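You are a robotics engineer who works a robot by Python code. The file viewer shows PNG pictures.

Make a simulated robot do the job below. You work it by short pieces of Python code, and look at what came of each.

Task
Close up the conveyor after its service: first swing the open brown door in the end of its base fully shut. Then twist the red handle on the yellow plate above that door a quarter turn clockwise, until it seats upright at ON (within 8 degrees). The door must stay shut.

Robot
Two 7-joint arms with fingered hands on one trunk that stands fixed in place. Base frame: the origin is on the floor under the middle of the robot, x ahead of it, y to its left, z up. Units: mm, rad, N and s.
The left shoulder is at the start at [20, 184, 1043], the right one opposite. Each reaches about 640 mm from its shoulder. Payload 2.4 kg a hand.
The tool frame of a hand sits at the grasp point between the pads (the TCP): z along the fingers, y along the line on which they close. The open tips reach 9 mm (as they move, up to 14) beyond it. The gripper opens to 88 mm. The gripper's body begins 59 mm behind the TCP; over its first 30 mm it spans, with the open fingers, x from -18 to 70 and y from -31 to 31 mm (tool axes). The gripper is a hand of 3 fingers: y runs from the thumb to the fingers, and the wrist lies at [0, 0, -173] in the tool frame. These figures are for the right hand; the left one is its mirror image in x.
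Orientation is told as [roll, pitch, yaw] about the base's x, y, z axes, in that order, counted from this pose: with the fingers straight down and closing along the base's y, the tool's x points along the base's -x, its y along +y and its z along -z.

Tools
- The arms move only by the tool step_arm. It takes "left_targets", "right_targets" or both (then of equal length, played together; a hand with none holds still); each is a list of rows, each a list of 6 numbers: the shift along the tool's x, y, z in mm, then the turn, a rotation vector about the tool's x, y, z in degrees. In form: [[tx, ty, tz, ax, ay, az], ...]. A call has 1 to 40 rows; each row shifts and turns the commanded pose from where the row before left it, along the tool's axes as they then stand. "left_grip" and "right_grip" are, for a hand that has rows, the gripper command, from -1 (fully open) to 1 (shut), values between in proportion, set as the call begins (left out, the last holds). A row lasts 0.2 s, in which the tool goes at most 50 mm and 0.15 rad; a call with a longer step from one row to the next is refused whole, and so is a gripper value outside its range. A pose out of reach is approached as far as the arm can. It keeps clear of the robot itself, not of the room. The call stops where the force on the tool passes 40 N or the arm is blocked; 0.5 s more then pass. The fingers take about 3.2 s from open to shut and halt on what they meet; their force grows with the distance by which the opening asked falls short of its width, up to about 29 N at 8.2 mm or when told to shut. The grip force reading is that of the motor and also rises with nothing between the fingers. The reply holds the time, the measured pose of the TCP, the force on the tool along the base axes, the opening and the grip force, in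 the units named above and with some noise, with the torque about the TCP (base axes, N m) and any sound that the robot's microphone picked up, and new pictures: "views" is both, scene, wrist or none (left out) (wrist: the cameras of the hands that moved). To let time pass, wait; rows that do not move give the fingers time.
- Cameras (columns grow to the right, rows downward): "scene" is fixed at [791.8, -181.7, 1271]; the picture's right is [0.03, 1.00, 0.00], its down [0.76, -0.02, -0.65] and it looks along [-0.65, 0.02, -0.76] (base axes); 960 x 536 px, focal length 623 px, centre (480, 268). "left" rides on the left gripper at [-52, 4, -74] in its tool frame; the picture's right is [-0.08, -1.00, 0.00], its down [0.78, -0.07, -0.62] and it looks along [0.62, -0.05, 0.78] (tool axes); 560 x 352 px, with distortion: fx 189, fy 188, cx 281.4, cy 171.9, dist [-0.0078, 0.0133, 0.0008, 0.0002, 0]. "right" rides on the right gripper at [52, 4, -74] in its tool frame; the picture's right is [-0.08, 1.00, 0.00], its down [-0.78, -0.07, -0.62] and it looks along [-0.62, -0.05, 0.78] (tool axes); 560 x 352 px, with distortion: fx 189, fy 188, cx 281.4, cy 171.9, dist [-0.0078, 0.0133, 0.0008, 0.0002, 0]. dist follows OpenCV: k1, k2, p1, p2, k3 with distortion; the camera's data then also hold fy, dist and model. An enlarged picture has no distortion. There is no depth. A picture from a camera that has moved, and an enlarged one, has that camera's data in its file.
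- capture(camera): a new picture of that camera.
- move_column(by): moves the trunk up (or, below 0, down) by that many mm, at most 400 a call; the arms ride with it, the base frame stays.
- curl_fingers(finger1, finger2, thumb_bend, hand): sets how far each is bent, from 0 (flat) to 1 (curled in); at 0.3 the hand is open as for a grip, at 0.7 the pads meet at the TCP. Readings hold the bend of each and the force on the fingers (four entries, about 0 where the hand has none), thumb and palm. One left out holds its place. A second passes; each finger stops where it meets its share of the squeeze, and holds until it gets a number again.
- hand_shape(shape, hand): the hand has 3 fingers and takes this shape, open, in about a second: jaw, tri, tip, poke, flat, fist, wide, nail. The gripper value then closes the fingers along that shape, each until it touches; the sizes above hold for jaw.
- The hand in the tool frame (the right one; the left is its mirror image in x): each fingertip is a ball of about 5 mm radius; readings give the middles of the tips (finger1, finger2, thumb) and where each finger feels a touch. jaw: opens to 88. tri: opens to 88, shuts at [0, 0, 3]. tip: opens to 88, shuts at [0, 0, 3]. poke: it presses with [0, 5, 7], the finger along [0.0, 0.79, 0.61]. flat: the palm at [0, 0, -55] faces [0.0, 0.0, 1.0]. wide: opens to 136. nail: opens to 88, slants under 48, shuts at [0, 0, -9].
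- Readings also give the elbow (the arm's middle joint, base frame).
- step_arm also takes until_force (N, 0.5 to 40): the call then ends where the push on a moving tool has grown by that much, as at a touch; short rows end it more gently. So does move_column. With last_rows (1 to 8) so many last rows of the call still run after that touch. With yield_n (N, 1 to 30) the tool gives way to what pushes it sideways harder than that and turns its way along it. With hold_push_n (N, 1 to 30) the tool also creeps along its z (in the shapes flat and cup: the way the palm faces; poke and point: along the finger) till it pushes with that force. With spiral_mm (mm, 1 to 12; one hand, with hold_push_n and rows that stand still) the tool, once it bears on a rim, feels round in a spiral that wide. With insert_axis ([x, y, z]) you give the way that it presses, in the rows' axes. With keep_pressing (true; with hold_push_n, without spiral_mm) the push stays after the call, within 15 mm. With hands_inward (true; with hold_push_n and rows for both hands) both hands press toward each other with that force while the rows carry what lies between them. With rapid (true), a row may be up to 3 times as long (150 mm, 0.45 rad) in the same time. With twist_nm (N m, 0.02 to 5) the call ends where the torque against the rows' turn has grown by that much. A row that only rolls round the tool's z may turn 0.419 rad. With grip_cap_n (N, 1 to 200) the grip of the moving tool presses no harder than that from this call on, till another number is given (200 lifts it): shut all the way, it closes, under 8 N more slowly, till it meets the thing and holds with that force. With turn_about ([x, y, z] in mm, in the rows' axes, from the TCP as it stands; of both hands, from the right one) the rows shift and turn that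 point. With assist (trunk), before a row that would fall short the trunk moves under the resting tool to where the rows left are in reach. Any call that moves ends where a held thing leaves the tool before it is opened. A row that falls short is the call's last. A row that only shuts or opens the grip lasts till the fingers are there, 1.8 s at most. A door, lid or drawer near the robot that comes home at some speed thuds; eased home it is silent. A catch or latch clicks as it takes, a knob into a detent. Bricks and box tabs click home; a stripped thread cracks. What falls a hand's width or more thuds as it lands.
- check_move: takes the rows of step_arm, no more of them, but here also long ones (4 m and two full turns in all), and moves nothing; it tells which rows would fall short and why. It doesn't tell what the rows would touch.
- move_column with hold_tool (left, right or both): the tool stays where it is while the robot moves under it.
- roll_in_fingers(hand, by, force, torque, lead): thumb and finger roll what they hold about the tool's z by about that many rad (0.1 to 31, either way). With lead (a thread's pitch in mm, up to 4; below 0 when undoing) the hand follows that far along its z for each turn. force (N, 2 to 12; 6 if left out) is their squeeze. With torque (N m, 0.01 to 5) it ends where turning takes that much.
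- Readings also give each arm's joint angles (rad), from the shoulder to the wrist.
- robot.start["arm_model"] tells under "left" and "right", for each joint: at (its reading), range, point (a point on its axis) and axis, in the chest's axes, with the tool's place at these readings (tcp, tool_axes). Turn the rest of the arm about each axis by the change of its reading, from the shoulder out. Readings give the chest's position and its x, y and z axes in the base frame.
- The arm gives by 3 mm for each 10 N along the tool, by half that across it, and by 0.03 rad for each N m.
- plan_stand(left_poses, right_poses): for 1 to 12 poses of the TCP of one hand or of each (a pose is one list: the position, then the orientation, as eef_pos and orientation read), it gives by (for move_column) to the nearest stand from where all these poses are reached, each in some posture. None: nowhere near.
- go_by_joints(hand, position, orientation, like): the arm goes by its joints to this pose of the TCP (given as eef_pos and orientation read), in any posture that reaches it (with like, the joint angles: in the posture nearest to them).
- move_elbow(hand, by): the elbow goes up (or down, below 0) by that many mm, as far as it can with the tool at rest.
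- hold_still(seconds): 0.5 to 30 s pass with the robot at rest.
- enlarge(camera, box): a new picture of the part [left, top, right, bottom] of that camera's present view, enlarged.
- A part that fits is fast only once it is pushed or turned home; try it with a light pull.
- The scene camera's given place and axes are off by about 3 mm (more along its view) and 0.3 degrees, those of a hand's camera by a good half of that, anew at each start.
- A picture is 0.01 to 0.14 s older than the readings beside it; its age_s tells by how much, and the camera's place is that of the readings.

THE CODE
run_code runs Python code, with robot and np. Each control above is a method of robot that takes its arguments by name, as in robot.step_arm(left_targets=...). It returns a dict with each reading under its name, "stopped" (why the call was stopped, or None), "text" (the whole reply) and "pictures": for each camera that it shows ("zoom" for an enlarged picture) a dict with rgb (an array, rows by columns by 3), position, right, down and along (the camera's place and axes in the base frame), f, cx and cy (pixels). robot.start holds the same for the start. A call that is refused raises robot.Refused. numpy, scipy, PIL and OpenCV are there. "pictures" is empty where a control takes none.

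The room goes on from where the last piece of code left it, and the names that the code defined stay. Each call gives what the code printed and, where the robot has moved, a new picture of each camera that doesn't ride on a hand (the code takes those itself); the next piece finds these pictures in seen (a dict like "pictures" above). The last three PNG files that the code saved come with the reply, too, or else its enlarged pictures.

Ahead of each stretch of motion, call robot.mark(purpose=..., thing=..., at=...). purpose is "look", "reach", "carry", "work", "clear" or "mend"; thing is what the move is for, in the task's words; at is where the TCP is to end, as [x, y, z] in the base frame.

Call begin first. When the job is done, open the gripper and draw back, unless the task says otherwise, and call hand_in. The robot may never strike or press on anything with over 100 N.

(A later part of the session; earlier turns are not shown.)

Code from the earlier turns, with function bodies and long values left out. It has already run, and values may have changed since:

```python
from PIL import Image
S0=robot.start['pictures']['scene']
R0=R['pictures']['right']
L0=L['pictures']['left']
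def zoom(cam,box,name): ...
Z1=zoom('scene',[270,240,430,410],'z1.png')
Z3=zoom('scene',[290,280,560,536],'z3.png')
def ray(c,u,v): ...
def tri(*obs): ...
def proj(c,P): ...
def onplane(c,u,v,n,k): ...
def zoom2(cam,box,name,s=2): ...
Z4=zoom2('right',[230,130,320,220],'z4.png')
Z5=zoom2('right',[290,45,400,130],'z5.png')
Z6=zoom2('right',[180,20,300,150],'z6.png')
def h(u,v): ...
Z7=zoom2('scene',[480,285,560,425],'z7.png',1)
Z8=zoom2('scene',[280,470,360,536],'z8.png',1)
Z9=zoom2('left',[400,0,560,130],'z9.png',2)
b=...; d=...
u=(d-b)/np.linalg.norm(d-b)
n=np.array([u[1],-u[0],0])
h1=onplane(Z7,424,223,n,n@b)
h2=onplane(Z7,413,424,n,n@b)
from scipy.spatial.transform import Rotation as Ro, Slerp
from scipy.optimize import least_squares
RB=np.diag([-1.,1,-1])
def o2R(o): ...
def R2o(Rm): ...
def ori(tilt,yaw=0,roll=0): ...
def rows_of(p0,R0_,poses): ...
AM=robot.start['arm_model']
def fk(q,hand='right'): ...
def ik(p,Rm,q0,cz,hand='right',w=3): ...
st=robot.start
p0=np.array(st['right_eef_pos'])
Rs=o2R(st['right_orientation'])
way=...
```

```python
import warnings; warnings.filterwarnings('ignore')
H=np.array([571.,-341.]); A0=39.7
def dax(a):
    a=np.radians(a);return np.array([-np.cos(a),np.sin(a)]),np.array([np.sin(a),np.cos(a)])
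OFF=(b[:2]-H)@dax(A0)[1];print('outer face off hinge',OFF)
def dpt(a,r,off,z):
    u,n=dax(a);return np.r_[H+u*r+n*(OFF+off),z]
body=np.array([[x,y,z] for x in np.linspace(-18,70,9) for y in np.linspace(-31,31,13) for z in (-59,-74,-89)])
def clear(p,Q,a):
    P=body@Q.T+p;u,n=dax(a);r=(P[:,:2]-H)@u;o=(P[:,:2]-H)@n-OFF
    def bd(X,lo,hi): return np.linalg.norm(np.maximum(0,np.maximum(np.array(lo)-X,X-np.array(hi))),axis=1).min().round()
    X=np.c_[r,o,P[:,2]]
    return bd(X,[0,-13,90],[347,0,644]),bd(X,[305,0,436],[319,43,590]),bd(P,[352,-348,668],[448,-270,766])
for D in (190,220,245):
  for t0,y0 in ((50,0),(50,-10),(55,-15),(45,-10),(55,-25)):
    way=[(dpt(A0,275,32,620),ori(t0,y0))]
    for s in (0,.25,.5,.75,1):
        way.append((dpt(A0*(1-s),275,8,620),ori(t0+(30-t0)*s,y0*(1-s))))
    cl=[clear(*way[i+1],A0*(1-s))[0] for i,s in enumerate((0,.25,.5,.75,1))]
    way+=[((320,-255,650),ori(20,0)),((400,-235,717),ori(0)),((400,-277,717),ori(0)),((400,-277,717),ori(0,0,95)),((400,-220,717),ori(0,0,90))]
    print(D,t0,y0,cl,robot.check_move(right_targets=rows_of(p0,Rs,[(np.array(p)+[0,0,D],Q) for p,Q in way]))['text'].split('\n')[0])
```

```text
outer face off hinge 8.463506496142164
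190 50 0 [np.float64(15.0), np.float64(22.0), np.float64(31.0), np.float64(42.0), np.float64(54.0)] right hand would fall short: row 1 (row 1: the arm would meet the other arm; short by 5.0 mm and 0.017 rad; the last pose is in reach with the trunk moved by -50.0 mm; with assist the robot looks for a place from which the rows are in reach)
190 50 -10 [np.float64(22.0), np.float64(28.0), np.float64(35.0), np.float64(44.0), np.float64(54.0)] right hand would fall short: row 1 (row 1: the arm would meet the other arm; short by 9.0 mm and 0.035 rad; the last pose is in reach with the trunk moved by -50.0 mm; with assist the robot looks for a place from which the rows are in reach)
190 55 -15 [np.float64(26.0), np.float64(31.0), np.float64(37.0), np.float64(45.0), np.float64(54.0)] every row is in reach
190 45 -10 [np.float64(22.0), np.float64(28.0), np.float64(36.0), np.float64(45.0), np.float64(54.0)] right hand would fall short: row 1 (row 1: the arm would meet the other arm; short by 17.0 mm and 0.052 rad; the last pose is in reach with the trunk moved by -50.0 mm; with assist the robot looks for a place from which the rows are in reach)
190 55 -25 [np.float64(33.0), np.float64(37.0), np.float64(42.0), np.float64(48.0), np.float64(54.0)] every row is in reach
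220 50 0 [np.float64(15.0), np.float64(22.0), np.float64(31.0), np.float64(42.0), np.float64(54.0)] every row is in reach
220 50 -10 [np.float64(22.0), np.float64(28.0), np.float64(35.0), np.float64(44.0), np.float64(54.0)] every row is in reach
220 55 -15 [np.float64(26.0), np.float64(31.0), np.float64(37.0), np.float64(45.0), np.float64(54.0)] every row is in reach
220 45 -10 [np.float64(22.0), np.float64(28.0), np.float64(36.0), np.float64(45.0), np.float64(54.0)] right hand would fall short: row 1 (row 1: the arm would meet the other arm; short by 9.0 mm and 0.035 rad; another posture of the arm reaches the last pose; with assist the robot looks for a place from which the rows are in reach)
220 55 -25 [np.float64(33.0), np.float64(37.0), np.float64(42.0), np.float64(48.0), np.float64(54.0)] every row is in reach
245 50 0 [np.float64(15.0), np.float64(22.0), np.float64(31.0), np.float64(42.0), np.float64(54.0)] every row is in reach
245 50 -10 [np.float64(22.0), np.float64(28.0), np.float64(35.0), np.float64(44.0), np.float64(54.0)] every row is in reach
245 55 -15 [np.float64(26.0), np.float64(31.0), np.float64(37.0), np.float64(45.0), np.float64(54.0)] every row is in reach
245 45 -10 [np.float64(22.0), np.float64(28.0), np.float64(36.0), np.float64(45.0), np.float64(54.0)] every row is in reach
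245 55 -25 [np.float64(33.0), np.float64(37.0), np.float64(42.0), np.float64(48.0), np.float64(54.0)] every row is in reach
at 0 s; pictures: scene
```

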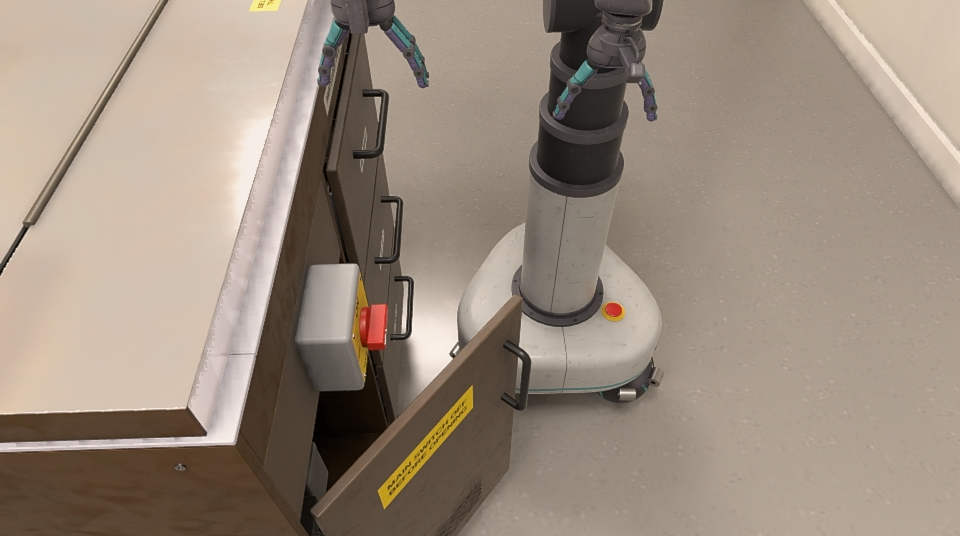

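```python
def ease(n):
    t=np.arange(1,n+1)/n;return t*t*(3-2*t)
def line(pa,Ra,pb,Rb,n):
    sl=Slerp([0,1],Ro.from_matrix([Ra,Rb]));return [(np.array(pa)+(np.array(pb)-pa)*s,sl(s).as_matrix()) for s in ease(n)]
def show(r):
    print('\n'.join(l for l in r['text'].split('\n') if not l.startswith('left_') or l.startswith('left_eef') or l.startswith('left_ft_force')))
def savew(r,name='w.png'):
    Image.fromarray(r['pictures']['right']['rgb']).resize((1120,704),Image.LANCZOS).save(name)
D=225;T0=52;Y0=-20
pre=dpt(A0,275,32,620);Q0=ori(T0,Y0)
rows=rows_of(p0,Rs,line(p0,Rs,pre+[0,0,D],Q0,12))
ck=robot.check_move(right_targets=rows);print(ck['text'])
if 'every row' in ck['text']:
    robot.mark(purpose='reach',thing='brown door',at=[float(x) for x in pre])
    r=robot.step_arm(right_targets=rows,right_grip=1,views='wrist');show(r);savew(r);W1=r['pictures']['right']
print(pre)
```

```text
every row is in reach
right fingertips at the last pose, as now bent (base frame): [[389.0, -97.0, 812.0], [404.0, -102.0, 812.0], [370.0, -172.0, 874.0]]
time_s: 2.9
left_eef_pos: [224.7, -26.6, 857.3]
left_ft_force: [0.1, 0.7, 0.6]
right_eef_pos: [382.8, -132.7, 844.6]
right_orientation: [-0.663, -0.002, -0.35]
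right_ft_force: [-0.2, 0.1, -0.5]
right_ft_torque: [0.04, -0.03, -0.03]
right_grip_width: 22.7
right_finger_force: 0.1
right_shape: jaw
right_bend: [0.62, 0.62, 0.57]
right_finger forces: [0.0, 0.0, 0.1, 0.1, 0.1, 0.1]
right_fingertips: [[8.2, 13.7, 4.5], [-8.3, 14.6, 4.1], [-0.3, -21.0, 2.9]]
right_joint angles: [1.909, -0.3, 0.209, 0.97, -0.585, -1.44, -0.613]
right_elbow: [245.6, -107.7, 1093.6]
right joints allow a turn about the tool's z of: [1.047, -2.618]
trunk travel left (down, up): [-256.0, 574.0]
chest position: [0.5, -0.7, 1043.2]
chest axes: [[1.0, 0.0, -0.0003], [0.0, 1.0, 0.0], [0.0003, 0.0, 1.0]]
[ 385.2619081  -134.20624629  620.        ]
at 3 s; pictures: scene, w.png
```

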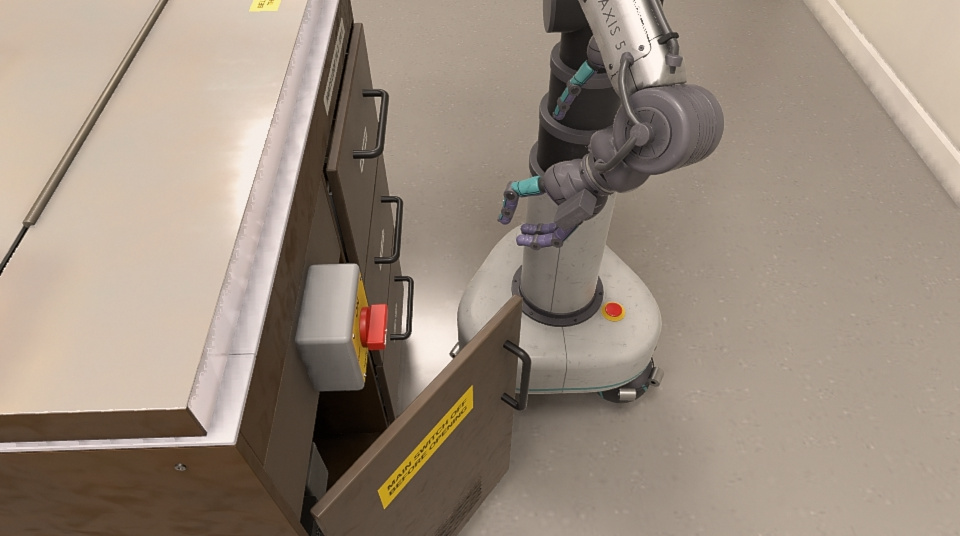

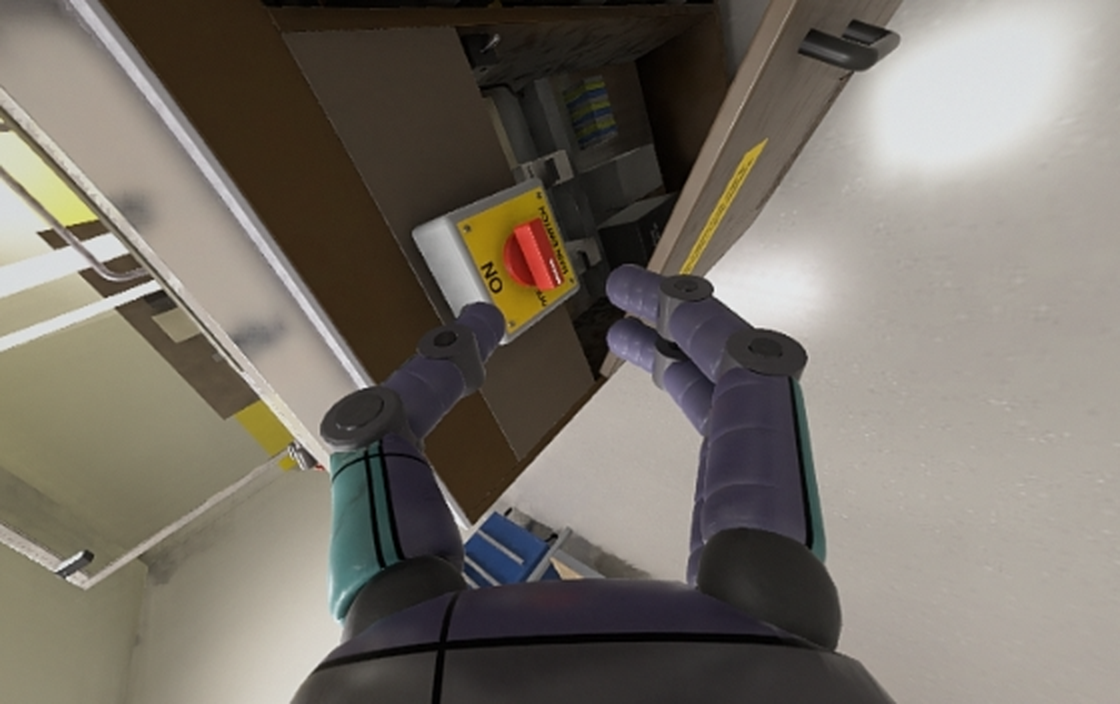

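```python
Z11=zoom2('right',[215,80,305,175],'z11.png')
Z12=zoom2('right',[320,0,470,145],'z12.png')
print(robot.capture(camera='right')['text'])
```

```text
taken
at 3 s; pictures: z11.png, z12.png
```

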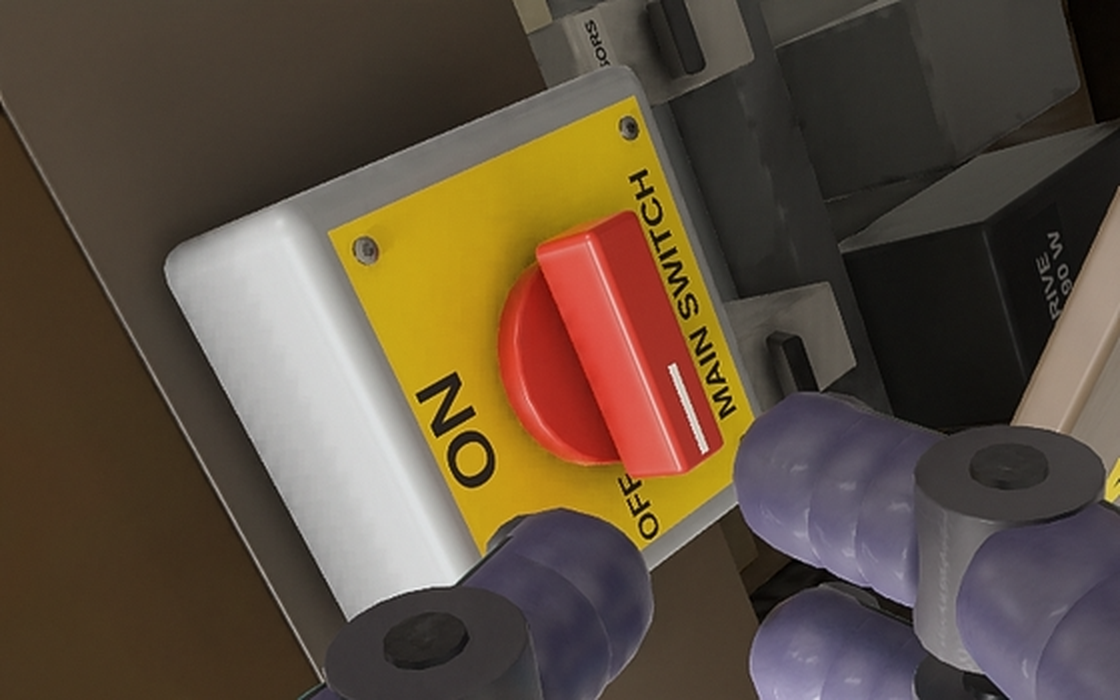

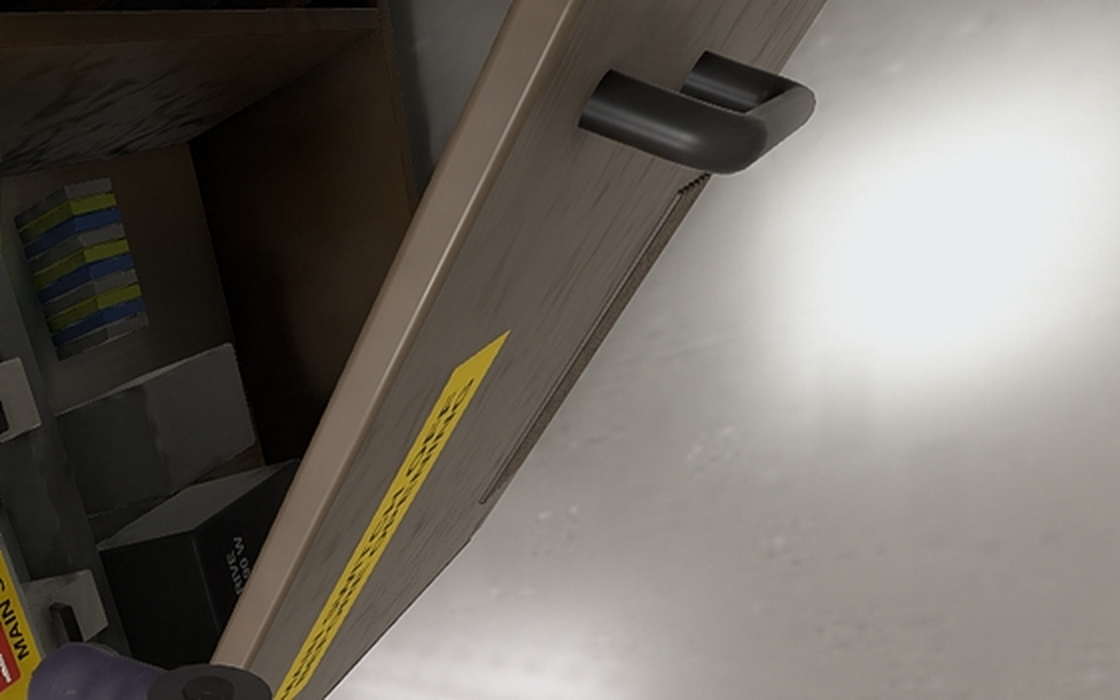

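```python
print('screw',tri((Z1,514,120),(Z4,*h(550,318)),(Z11,*h(365,250))),tri((Z4,*h(550,318)),(Z11,*h(365,250))))
print('screw low',tri((Z4,*h(560,132)),(Z11,*h(629,128))))
print('h top outer -x',tri((Z1,596,204),(Z4,*h(667,273)),(Z11,*h(592,231))))
print('h top outer +x',tri((Z1,586,321),(Z4,*h(682,433)),(Z11,*h(683,474))))
print('h bot outer -x',tri((Z4,*h(668,239)),(Z11,*h(633,211))))
print('h bot outer +x',tri((Z1,590,345),(Z11,*h(723,445))))
print('door handle foot',tri((Z7,424,223),(Z12,*h(595,98))))
print('label',tri((Z3,580,221),(Z12,*h(455,369))))
```

```text
screw (array([ 363.7, -295. ,  753.3]), [3.0, 0.9, 2.4]) (array([ 365.2, -294.4,  751.4]), [0.2, 0.2])
screw low (array([ 365.4, -294.4,  677.1]), [0.0, 0.0])
h top outer -x (array([ 376.4, -270.3,  722.4]), [2.4, 0.4, 2.3])
h top outer +x (array([ 425.4, -270. ,  723.3]), [2.3, 0.5, 2.1])
h bot outer -x (array([ 377.7, -269.7,  708.3]), [0.1, 0.1])
h bot outer +x (array([ 425.8, -270.6,  709.7]), [2.0, 2.0])
door handle foot (array([ 339.2, -133.4,  586.1]), [1.8, 1.8])
label (array([ 392.7, -178. ,  572.9]), [1.1, 1.1])
at 3 s; pictures: none, as the robot has not moved
```

```python
r=robot.move_column(by=-225);show(r)
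c=robot.capture(camera='right');savew(c)
```

```text
time_s: 6.7
left_eef_pos: [222.9, -27.6, 633.1]
left_ft_force: [-0.3, 0.4, 0.4]
right_eef_pos: [383.2, -133.5, 620.4]
right_orientation: [-0.66, -0.002, -0.35]
right_ft_force: [0.2, 0.3, 0.2]
right_ft_torque: [0.02, -0.01, 0.01]
right_grip_width: 0.0
right_finger_force: 3.0
right_shape: jaw
right_bend: [0.76, 0.76, 0.94]
right_finger forces: [0.0, 0.1, 0.0, 0.1, 0.0, 0.1]
right_fingertips: [[7.6, -2.6, 1.0], [-7.9, -3.3, 1.3], [-0.5, 6.1, -1.3]]
right_joint angles: [1.911, -0.288, 0.23, 0.97, -0.607, -1.449, -0.606]
right_elbow: [243.8, -111.9, 869.8]
trunk travel left (down, up): [-31.0, 799.0]
chest position: [0.2, -0.3, 817.5]
chest axes: [[1.0, 0.0, -0.0003], [0.0, 1.0, 0.0], [0.0003, 0.0, 1.0]]
at 7 s; pictures: scene, w.png
```

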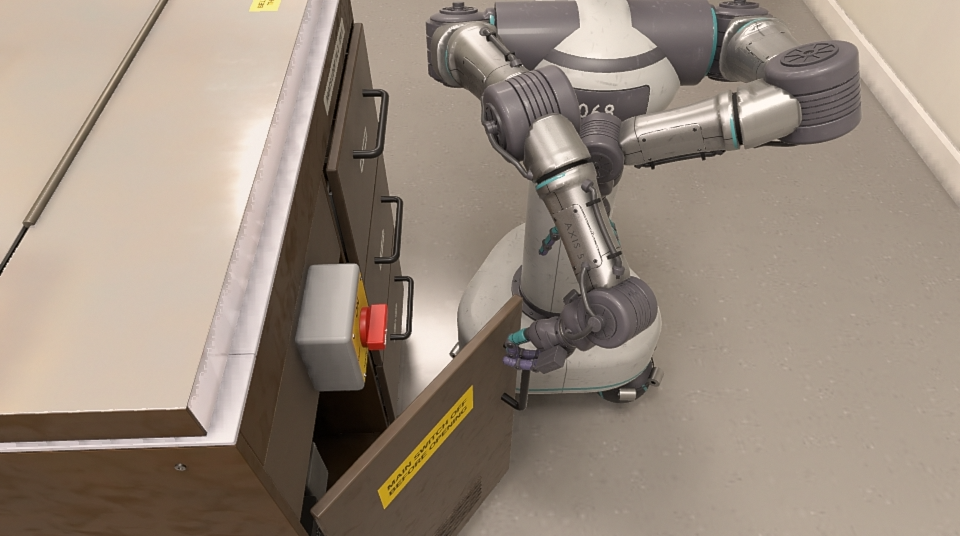

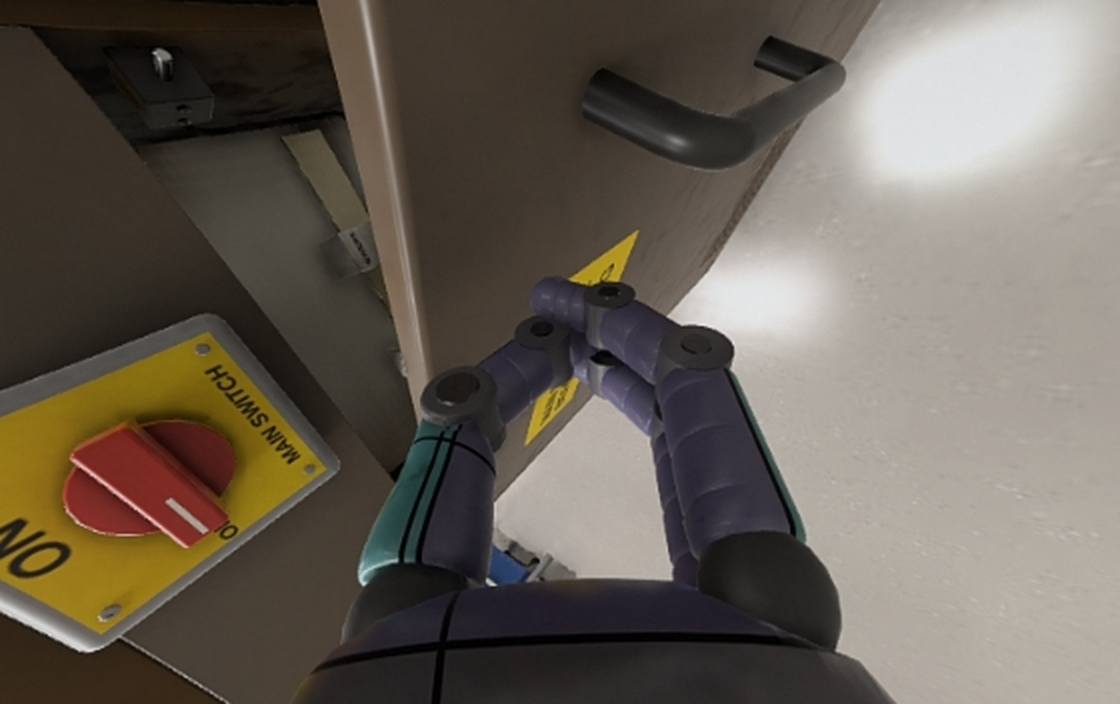

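```python
W2=c['pictures']['right'];Z13=zoom2('right',[0,150,175,330],'z13.png')
cp=np.array(r['right_eef_pos']);cR=o2R(r['right_orientation'])
A1=4.0;RAD=275;ZP=618
Ls=25.;La=np.radians(A0-A1)*RAD
def path(s):
    d=s*(Ls+La)
    if d<Ls: return cp+(dpt(A0,RAD,7,620)-cp)*d/Ls,Q0
    k=(d-Ls)/La
    return dpt(A0+(A1-A0)*k,RAD,7,620+(ZP-620)*k),ori(T0+(24-T0)*k,Y0*(1-k))
poses=[path(s) for s in ease(18)]
rows=rows_of(cp,cR,poses)
ck=robot.check_move(right_targets=rows);print(ck['text'])
if 'every row' in ck['text']:
    robot.mark(purpose='work',thing='brown door',at=[float(x) for x in dpt(0,RAD,6,ZP)])
    r=robot.step_arm(right_targets=rows,views='wrist');show(r);savew(r);W3=r['pictures']['right']
print(poses[-1][0])
```

```text
every row is in reach
right fingertips at the last pose, as now bent (base frame): [[290.0, -308.0, 622.0], [306.0, -308.0, 622.0], [298.0, -302.0, 617.0]]
time_s: 14.1
left_eef_pos: [223.2, -27.3, 631.8]
left_ft_force: [0.3, 0.4, 0.1]
right_eef_pos: [299.2, -306.5, 618.8]
right_orientation: [-1.157, 0.002, 0.005]
right_ft_force: [-0.1, -0.2, -0.2]
right_ft_torque: [0.03, 0.01, -0.01]
right_grip_width: 0.0
right_finger_force: 3.1
right_shape: jaw
right_bend: [0.76, 0.76, 0.76]
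right_finger forces: [0.1, 0.1, 0.0, 0.0, 0.0, 0.1]
right_fingertips: [[8.5, -4.8, 0.9], [-8.4, -5.2, 0.5], [0.1, 1.0, -2.7]]
right_joint angles: [2.054, -0.201, -0.003, 1.913, -1.321, -1.091, -0.166]
right_elbow: [240.0, -136.0, 902.9]
right joints allow a turn about the tool's z of: [3.142, -2.793]
trunk travel left (down, up): [-31.0, 799.0]
chest position: [-0.8, -0.4, 817.4]
chest axes: [[1.0, 0.0, -0.0003], [0.0, 1.0, 0.0], [0.0003, 0.0, 1.0]]
heard: click, click
[ 297.74856586 -306.39113155  618.        ]
at 14 s; pictures: scene, z13.png, w.png
```

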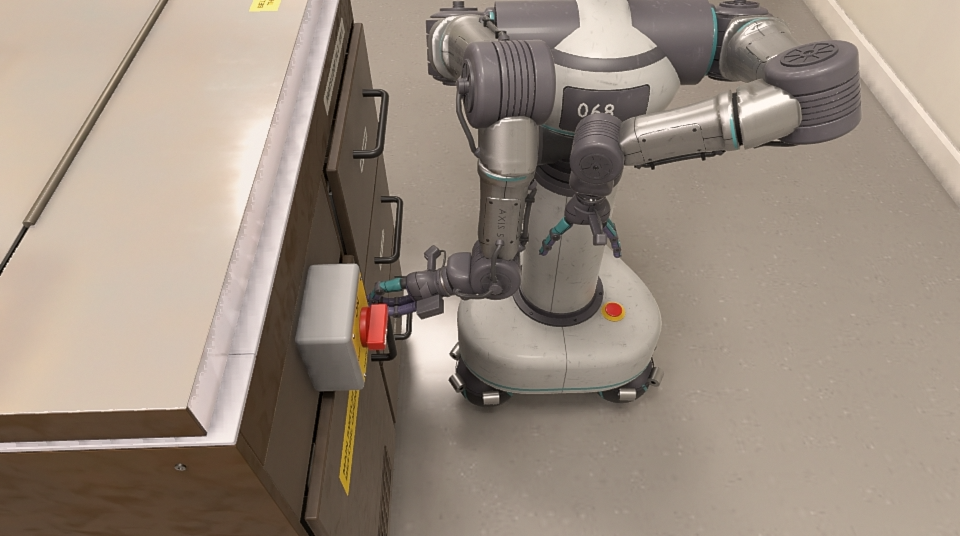

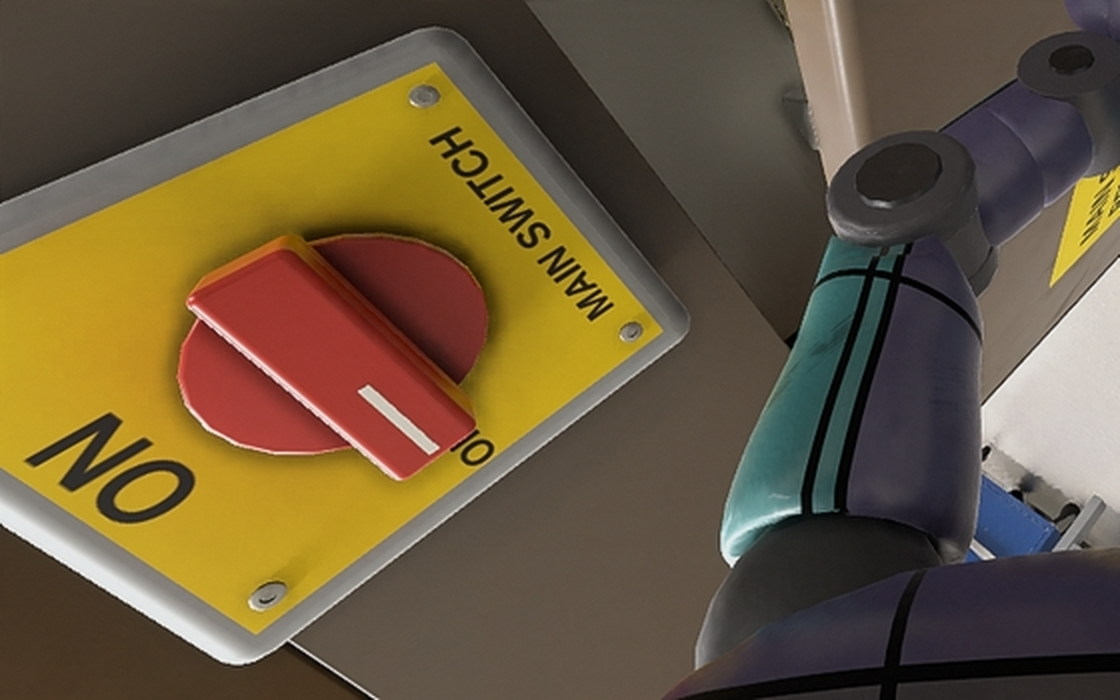

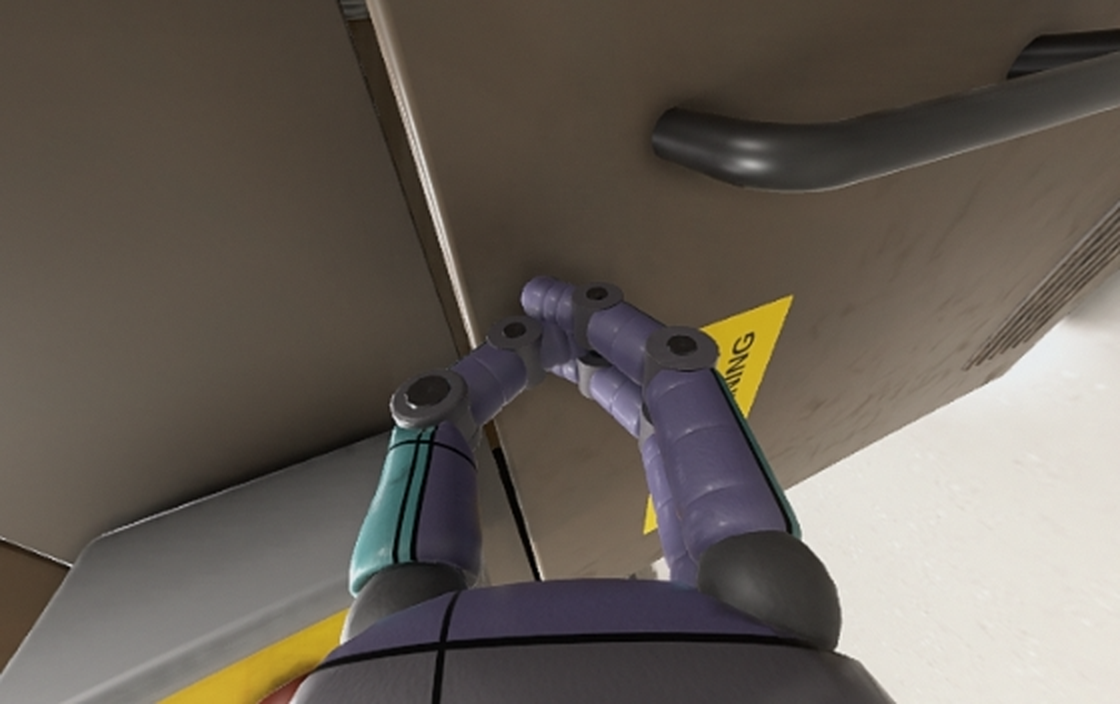

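```python
Z14=zoom2('scene',[280,380,420,536],'z14.png',1)
Z15=zoom2('scene',[300,220,450,380],'z15.png',1)
Z16=zoom2('left',[400,0,560,130],'z16.png',2)
print('handle foot',onplane(W3,*h(662,133),[0,0,1],585),'label',onplane(W3,*h(702,328),[0,0,1],571),tri((Z7,424,223),(Z12,*h(595,98)),(W2,*h(594,93))))
```

```text
handle foot [ 265.1 -319.3  585. ] label [ 321.3 -310.2  571. ] (array([ 338.2, -133.1,  582.4]), [2.7, 1.6, 1.5])
at 15 s; pictures: z14.png, z15.png, z16.png
```

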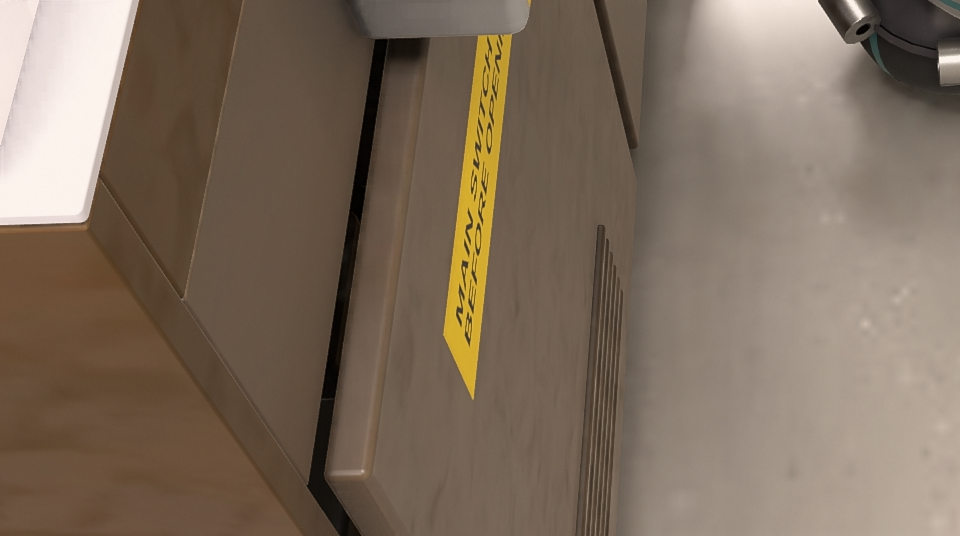

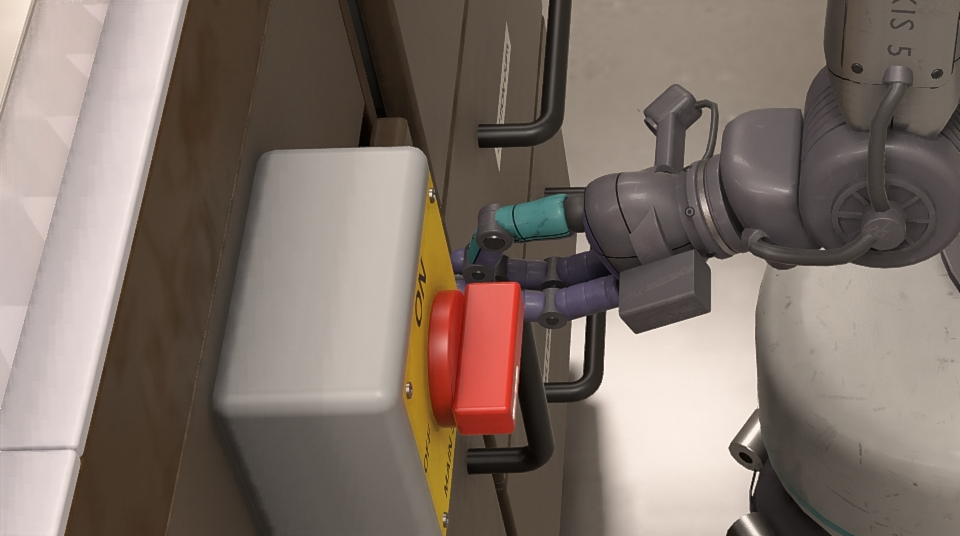

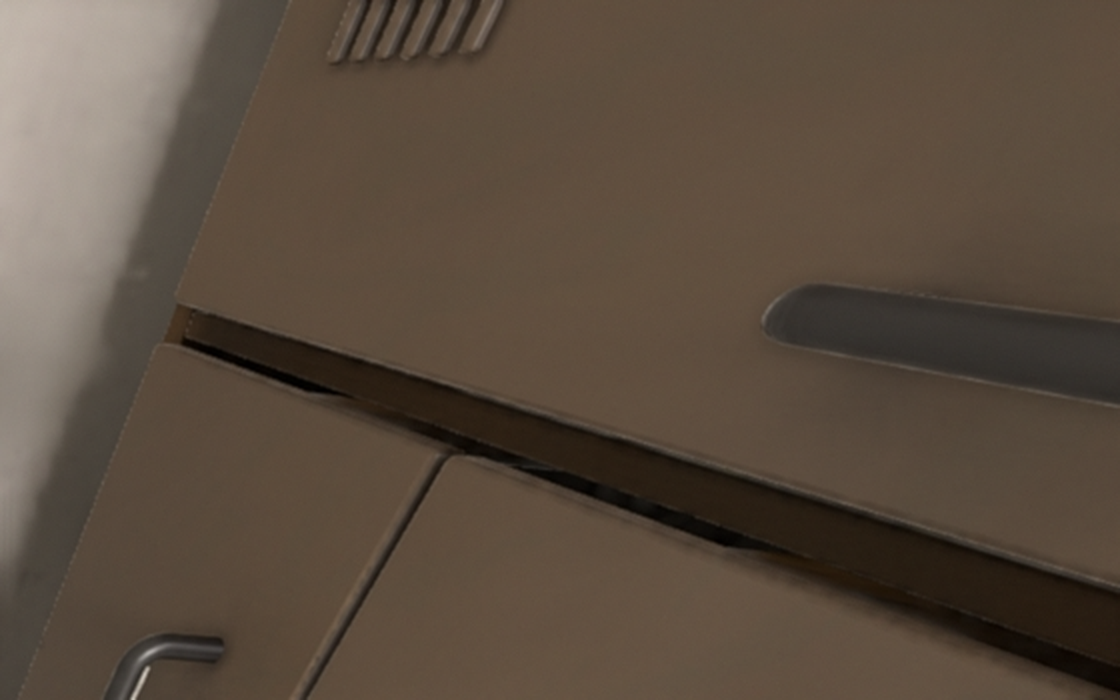

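```python
for c_,u_,v_ in ((Z14,372,474),(Z14,428,45),(Z15,408,120),(Z14,325,474),(Z14,388,45),(Z15,374,120)):
    print(onplane(c_,u_,v_,[0,0,1],644))
print('panel edge',[onplane(c_,u_,v_,[0,0,1],648) for c_,u_,v_ in ((Z14,309,485),(Z14,374,45),(Z15,365,105))])
print('foot low',tri((Z15,468,461),(W3,*h(1020,58))))
print('screws',tri((Z4,*h(560,132)),(Z11,*h(629,128)),(Z13,*h(424,96))),tri((Z4,*h(586,566)),(Z13,*h(267,596))),tri((Z1,527,426),(Z13,*h(630,331))))
print([onplane(Z13,*h(*x),[0,1,0],-294.5) for x in ((424,96),(267,596),(630,331))])
print('bar',tri((Z4,*h(667,273)),(Z11,*h(592,231)),(Z13,*h(187,303))),tri((Z4,*h(682,433)),(Z11,*h(683,474)),(Z13,*h(403,481))),tri((Z4,*h(668,239)),(Z11,*h(633,211)),(Z13,*h(284,247))),tri((Z11,*h(723,445)),(Z13,*h(477,425))))
```

```text
[ 575.9 -334.4  644. ]
[ 437.8 -335.1  644. ]
[ 230.6 -335.2  644. ]
[ 575.5 -347.8  644. ]
[ 437.4 -348.2  644. ]
[ 230.2 -348.8  644. ]
panel edge [array([ 579.9, -350.9,  648. ]), array([ 439.6, -351.7,  648. ]), array([ 225.6, -352.2,  648. ])]
foot low (array([ 264.4, -330.3,  439.4]), [5.5, 5.5])
screws (array([ 365. , -294.3,  677.3]), [0.1, 0.3, 0.4]) (array([ 439. , -294.2,  751.8]), [0.1, 0.1]) (array([ 437.8, -296. ,  678.2]), [1.6, 1.6])
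[array([ 364.6, -294.5,  677.3]), array([ 439.1, -294.5,  751.8]), array([ 438.7, -294.5,  677.3])]
bar (array([ 377.6, -269.8,  720.9]), [0.6, 0.7, 0.3]) (array([ 427. , -269.9,  721.1]), [0.2, 0.4, 0.3]) (array([ 377.3, -269.9,  708. ]), [0.4, 0.5, 0.9]) (array([ 427. , -270.6,  707.5]), [0.5, 0.5])
at 15 s; pictures: none, as the robot has not moved
```

```python
cp=np.array(r['right_eef_pos']);cR=o2R(r['right_orientation'])
K=np.array([402,-275.5,714.5]);QK=ori(0)
CP=np.array([cp,[312,-245,640],[385,-222,705],[402,-232,714.5],[402,-270,714.5]])
from math import comb
def bez(CP,s):
    n=len(CP)-1;return sum(comb(n,i)*s**i*(1-s)**(n-i)*CP[i] for i in range(n+1))
sl=Slerp([0,1],Ro.from_matrix([cR,QK]))
poses=[(bez(CP,s),sl(min(1,s/0.8)).as_matrix()) for s in ease(14)]
print(np.array([p for p,_ in poses]).round())
rows=rows_of(cp,cR,poses)
ck=robot.check_move(right_targets=rows+[[0,0,5,0,0,0]]+[[0,0,0,0,0,20]]*5+[[0,0,-50,0,0,0]]);print(ck['text'])
if 'every row' in ck['text']:
    robot.mark(purpose='reach',thing='red handle',at=[float(x) for x in K])
    r=robot.step_arm(right_targets=rows,right_grip=0.22,views='wrist');show(r);savew(r);W4=r['pictures']['right']
```

```text
[[ 300. -303.  620.]
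 [ 303. -294.  624.]
 [ 310. -281.  632.]
 [ 320. -267.  643.]
 [ 334. -254.  657.]
 [ 351. -244.  672.]
 [ 367. -239.  686.]
 [ 380. -237.  698.]
 [ 391. -240.  706.]
 [ 397. -247.  711.]
 [ 400. -254.  713.]
 [ 402. -262.  714.]
 [ 402. -268.  714.]
 [ 402. -270.  714.]]
every row is in reach
right fingertips at the last pose, as now bent (base frame): [[397.0, -225.0, 706.0], [394.0, -225.0, 722.0], [402.0, -221.0, 715.0]]
time_s: 18.1
left_eef_pos: [223.2, -27.3, 631.8]
left_ft_force: [0.0, 0.4, 0.7]
right_eef_pos: [401.1, -268.2, 714.3]
right_orientation: [-1.567, 0.001, -0.006]
right_ft_force: [0.0, -0.3, -1.3]
right_ft_torque: [-0.03, 0.0, 0.0]
right_grip_width: 34.5
right_finger_force: 0.1
right_shape: jaw
right_bend: [0.54, 0.55, 0.55]
right_finger forces: [0.0, 0.0, 0.0, 0.0, 0.1, 0.1]
right_fingertips: [[8.0, 22.7, 3.5], [-8.0, 22.4, 3.5], [0.3, -22.9, 3.1]]
right_joint angles: [1.918, -0.23, 0.059, 1.236, -1.365, -1.702, -0.66]
right_elbow: [245.5, -126.1, 870.4]
right joints allow a turn about the tool's z of: [3.665, -2.269]
trunk travel left (down, up): [-31.0, 799.0]
chest position: [-0.7, -0.4, 816.9]
chest axes: [[1.0, 0.0, -0.0003], [0.0, 1.0, 0.0], [0.0003, 0.0, 1.0]]
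at 18 s; pictures: scene, w.png
```

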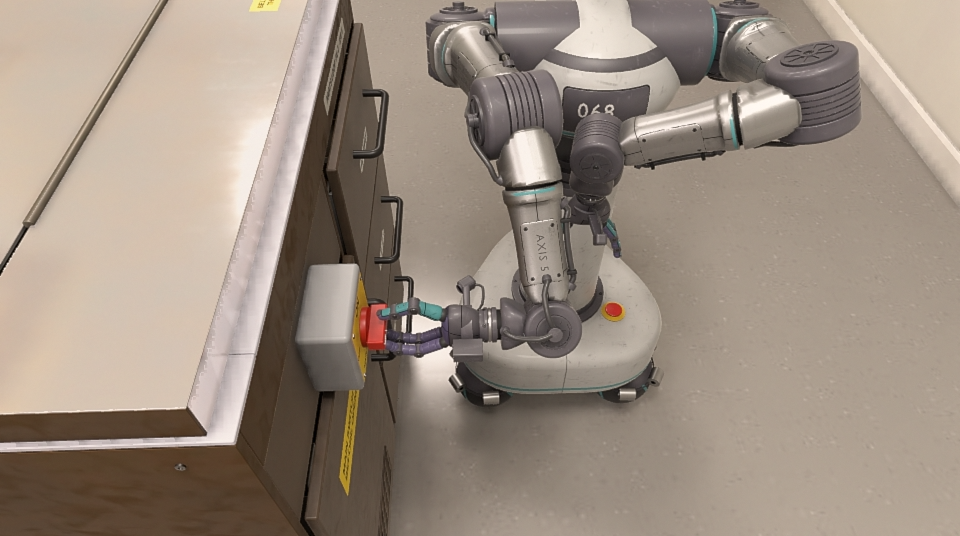

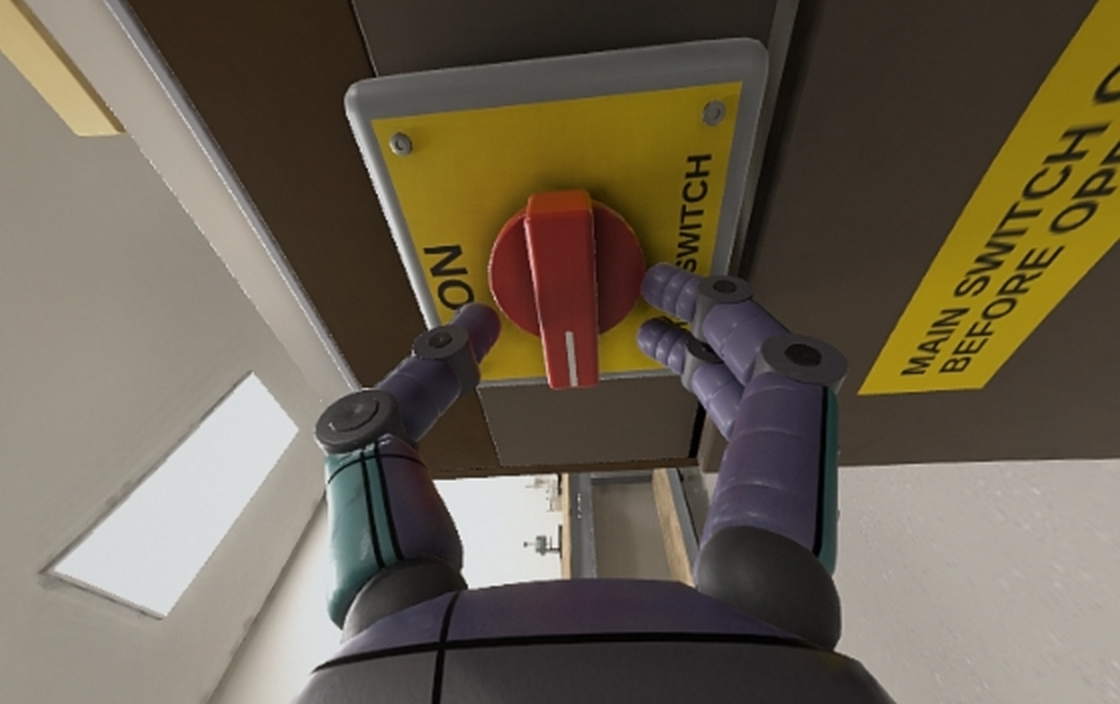

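```python
print([onplane(W4,*h(*x),[0,1,0],-294.3) for x in ((401,143),(714,113))])
print([onplane(W4,*h(*x),[0,1,0],-269.9) for x in ((525,217),(593,211),(550,388),(598,385))])
print('disc',[onplane(W4,*h(*x),[0,1,0],-287) for x in ((489,275),(646,262))])
print('bar base',tri((Z4,*h(598,277)),(Z11,*h(538,250)),(W4,*h(529,196))))
print(tri((Z13,*h(424,96)),(W4,*h(714,113)),(Z11,*h(629,128))))
```

```text
[array([ 364.1, -294.3,  750.9]), array([ 364.2, -294.3,  677. ])]
[array([ 376.2, -269.9,  720.7]), array([ 376.1, -269.9,  706.8]), array([ 425.5, -269.9,  720.9]), array([ 425.5, -269.9,  707.2])]
disc [array([ 397.2, -287. ,  735.2]), array([ 397. , -287. ,  692.2])]
bar base (array([ 377.5, -285.8,  721. ]), [0.2, 0.7, 0.8])
(array([ 364.7, -294.3,  677.1]), [0.2, 0.5, 0.6])
at 18 s; pictures: none, as the robot has not moved
```

```python
r=robot.step_arm(right_targets=[[0,0,4,0,0,0],[0,0,3.3,0,0,0],[0,0,0,0,0,0]],right_grip=1,views='wrist');show(r);savew(r)
```

```text
time_s: 19.2
left_eef_pos: [223.2, -27.3, 631.8]
left_ft_force: [0.1, 0.8, 0.2]
right_eef_pos: [401.3, -274.9, 715.6]
right_orientation: [-1.567, 0.001, -0.006]
right_ft_force: [0.0, 0.3, 0.6]
right_ft_torque: [0.01, -0.01, 0.03]
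right_grip_width: 16.1
right_finger_force: 0.0
right_shape: jaw
right_bend: [0.63, 0.63, 0.63]
right_finger forces: [0.0, 0.1, 0.1, 0.1, 0.0, 0.0]
right_fingertips: [[7.8, 12.7, 2.9], [-8.2, 12.3, 2.5], [-0.1, -13.1, 2.1]]
right_joint angles: [1.923, -0.215, 0.047, 1.251, -1.374, -1.682, -0.656]
right_elbow: [247.0, -133.6, 878.5]
right joints allow a turn about the tool's z of: [3.665, -2.269]
trunk travel left (down, up): [-31.0, 799.0]
chest position: [-0.7, -0.4, 816.9]
chest axes: [[1.0, 0.0, -0.0003], [0.0, 1.0, 0.0], [0.0003, 0.0, 1.0]]
at 19 s; pictures: scene, w.png
```

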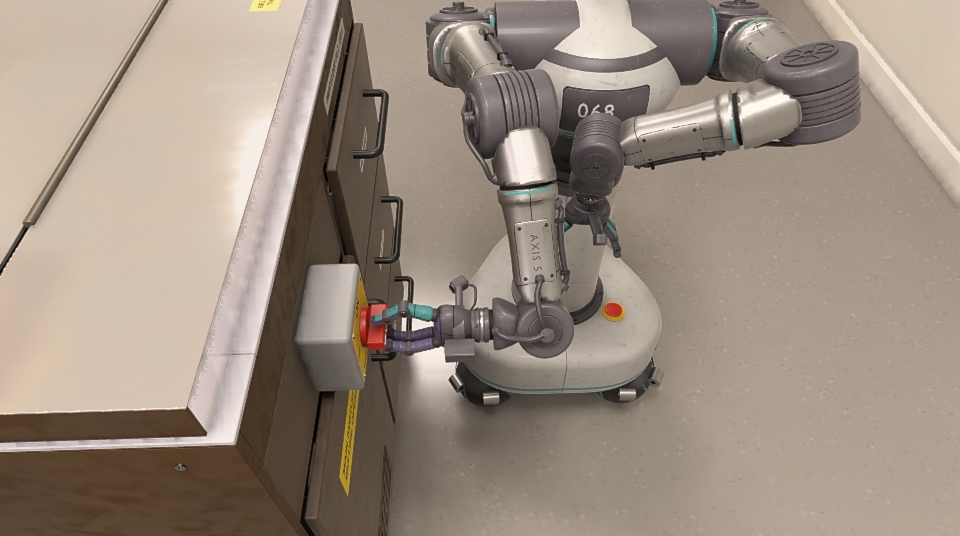

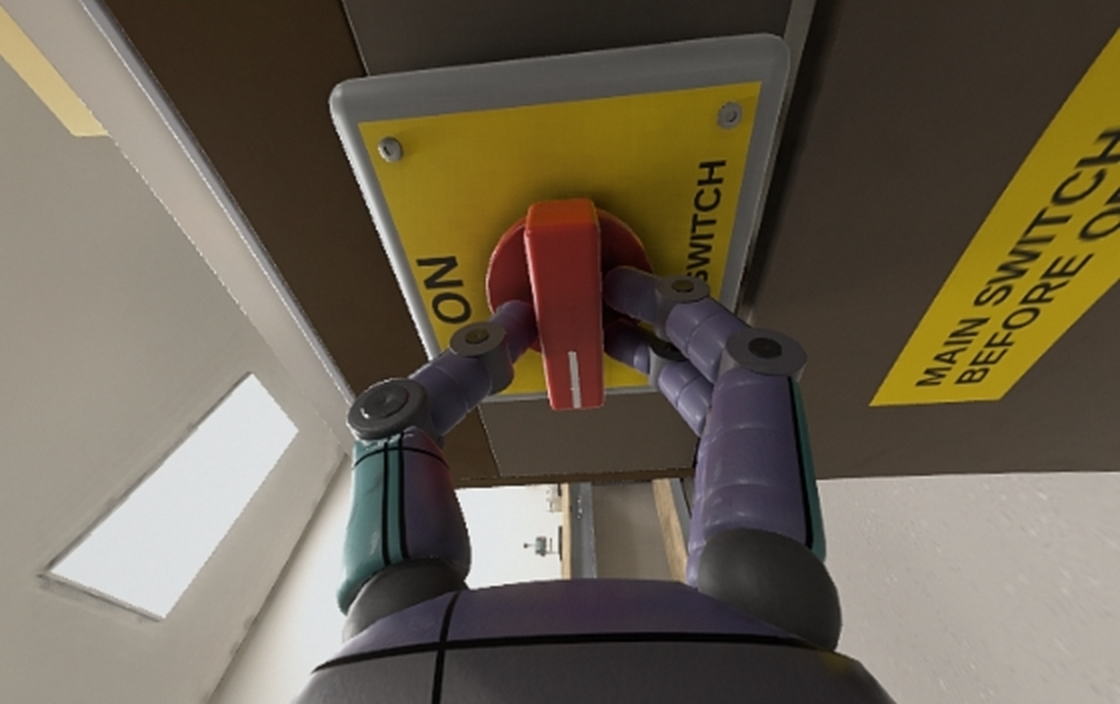

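```python
r=robot.step_arm(right_targets=[[0,0.5,1.2,0,0,0]]);show(r)
if r['right_finger_force']>15 and r['right_grip_width']>8:
    robot.mark(purpose='work',thing='red handle',at=[float(x) for x in K])
    an=np.diff(np.r_[0,ease(15)])*90
    r=robot.step_arm(right_targets=[[0,0,0,0,0,float(a)] for a in an],twist_nm=0.9,views='wrist');show(r);savew(r);W5=r['pictures']['right']
```

```text
time_s: 19.9
left_eef_pos: [223.1, -27.3, 631.8]
left_ft_force: [-0.3, -0.8, 0.4]
right_eef_pos: [401.3, -277.7, 715.4]
right_orientation: [-1.567, -0.001, -0.006]
right_ft_force: [-0.2, -0.7, 2.3]
right_ft_torque: [0.06, -0.03, 0.0]
right_grip_width: 12.4
right_finger_force: 29.0
right_shape: jaw
right_bend: [0.66, 0.66, 0.65]
right_finger forces: [12.2, 12.5, 0.0, 0.1, 26.7, 0.0]
right_fingertips: [[8.6, 9.2, 3.0], [-7.9, 10.8, 3.9], [0.3, -8.7, 2.4]]
right_touch: [[7.6, 7.7, 3.1], [-7.6, 7.8, 3.3], [0.6, -7.0, 2.4]]
right_joint angles: [1.925, -0.213, 0.045, 1.253, -1.375, -1.681, -0.654]
right_elbow: [246.9, -133.5, 875.5]
right joints allow a turn about the tool's z of: [3.665, -2.269]
trunk travel left (down, up): [-31.0, 799.0]
chest position: [-0.9, -0.4, 816.9]
chest axes: [[1.0, 0.0, -0.0001], [0.0, 1.0, 0.0], [0.0001, 0.0, 1.0]]
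time_s: 23.2
left_eef_pos: [222.8, -27.1, 631.9]
left_ft_force: [-0.3, -0.3, -0.3]
right_eef_pos: [399.8, -277.1, 717.4]
right_orientation: [2.136, -1.568, 2.577]
right_ft_force: [-5.4, 2.8, 5.0]
right_ft_torque: [-0.02, 0.0, -0.02]
right_grip_width: 12.4
right_finger_force: 29.1
right_shape: jaw
right_bend: [0.67, 0.67, 0.65]
right_finger forces: [12.3, 13.6, 0.0, 0.0, 31.2, 0.0]
right_fingertips: [[8.2, 9.3, 2.2], [-8.1, 9.0, 2.6], [-0.6, -10.4, 2.5]]
right_touch: [[7.1, 7.0, 1.9], [-7.5, 6.3, 1.8], [0.2, -7.4, 2.6]]
right_joint angles: [1.925, -0.264, -0.028, 1.264, -1.312, -1.625, 0.915]
right_elbow: [245.0, -122.1, 874.4]
right joints allow a turn about the tool's z of: [2.094, -3.84]
trunk travel left (down, up): [-31.0, 799.0]
chest position: [-1.3, -0.1, 817.7]
chest axes: [[1.0, 0.0, 0.0004], [0.0, 1.0, -0.0004], [-0.0004, 0.0004, 1.0]]
heard: click
at 23 s; pictures: scene, w.png
```

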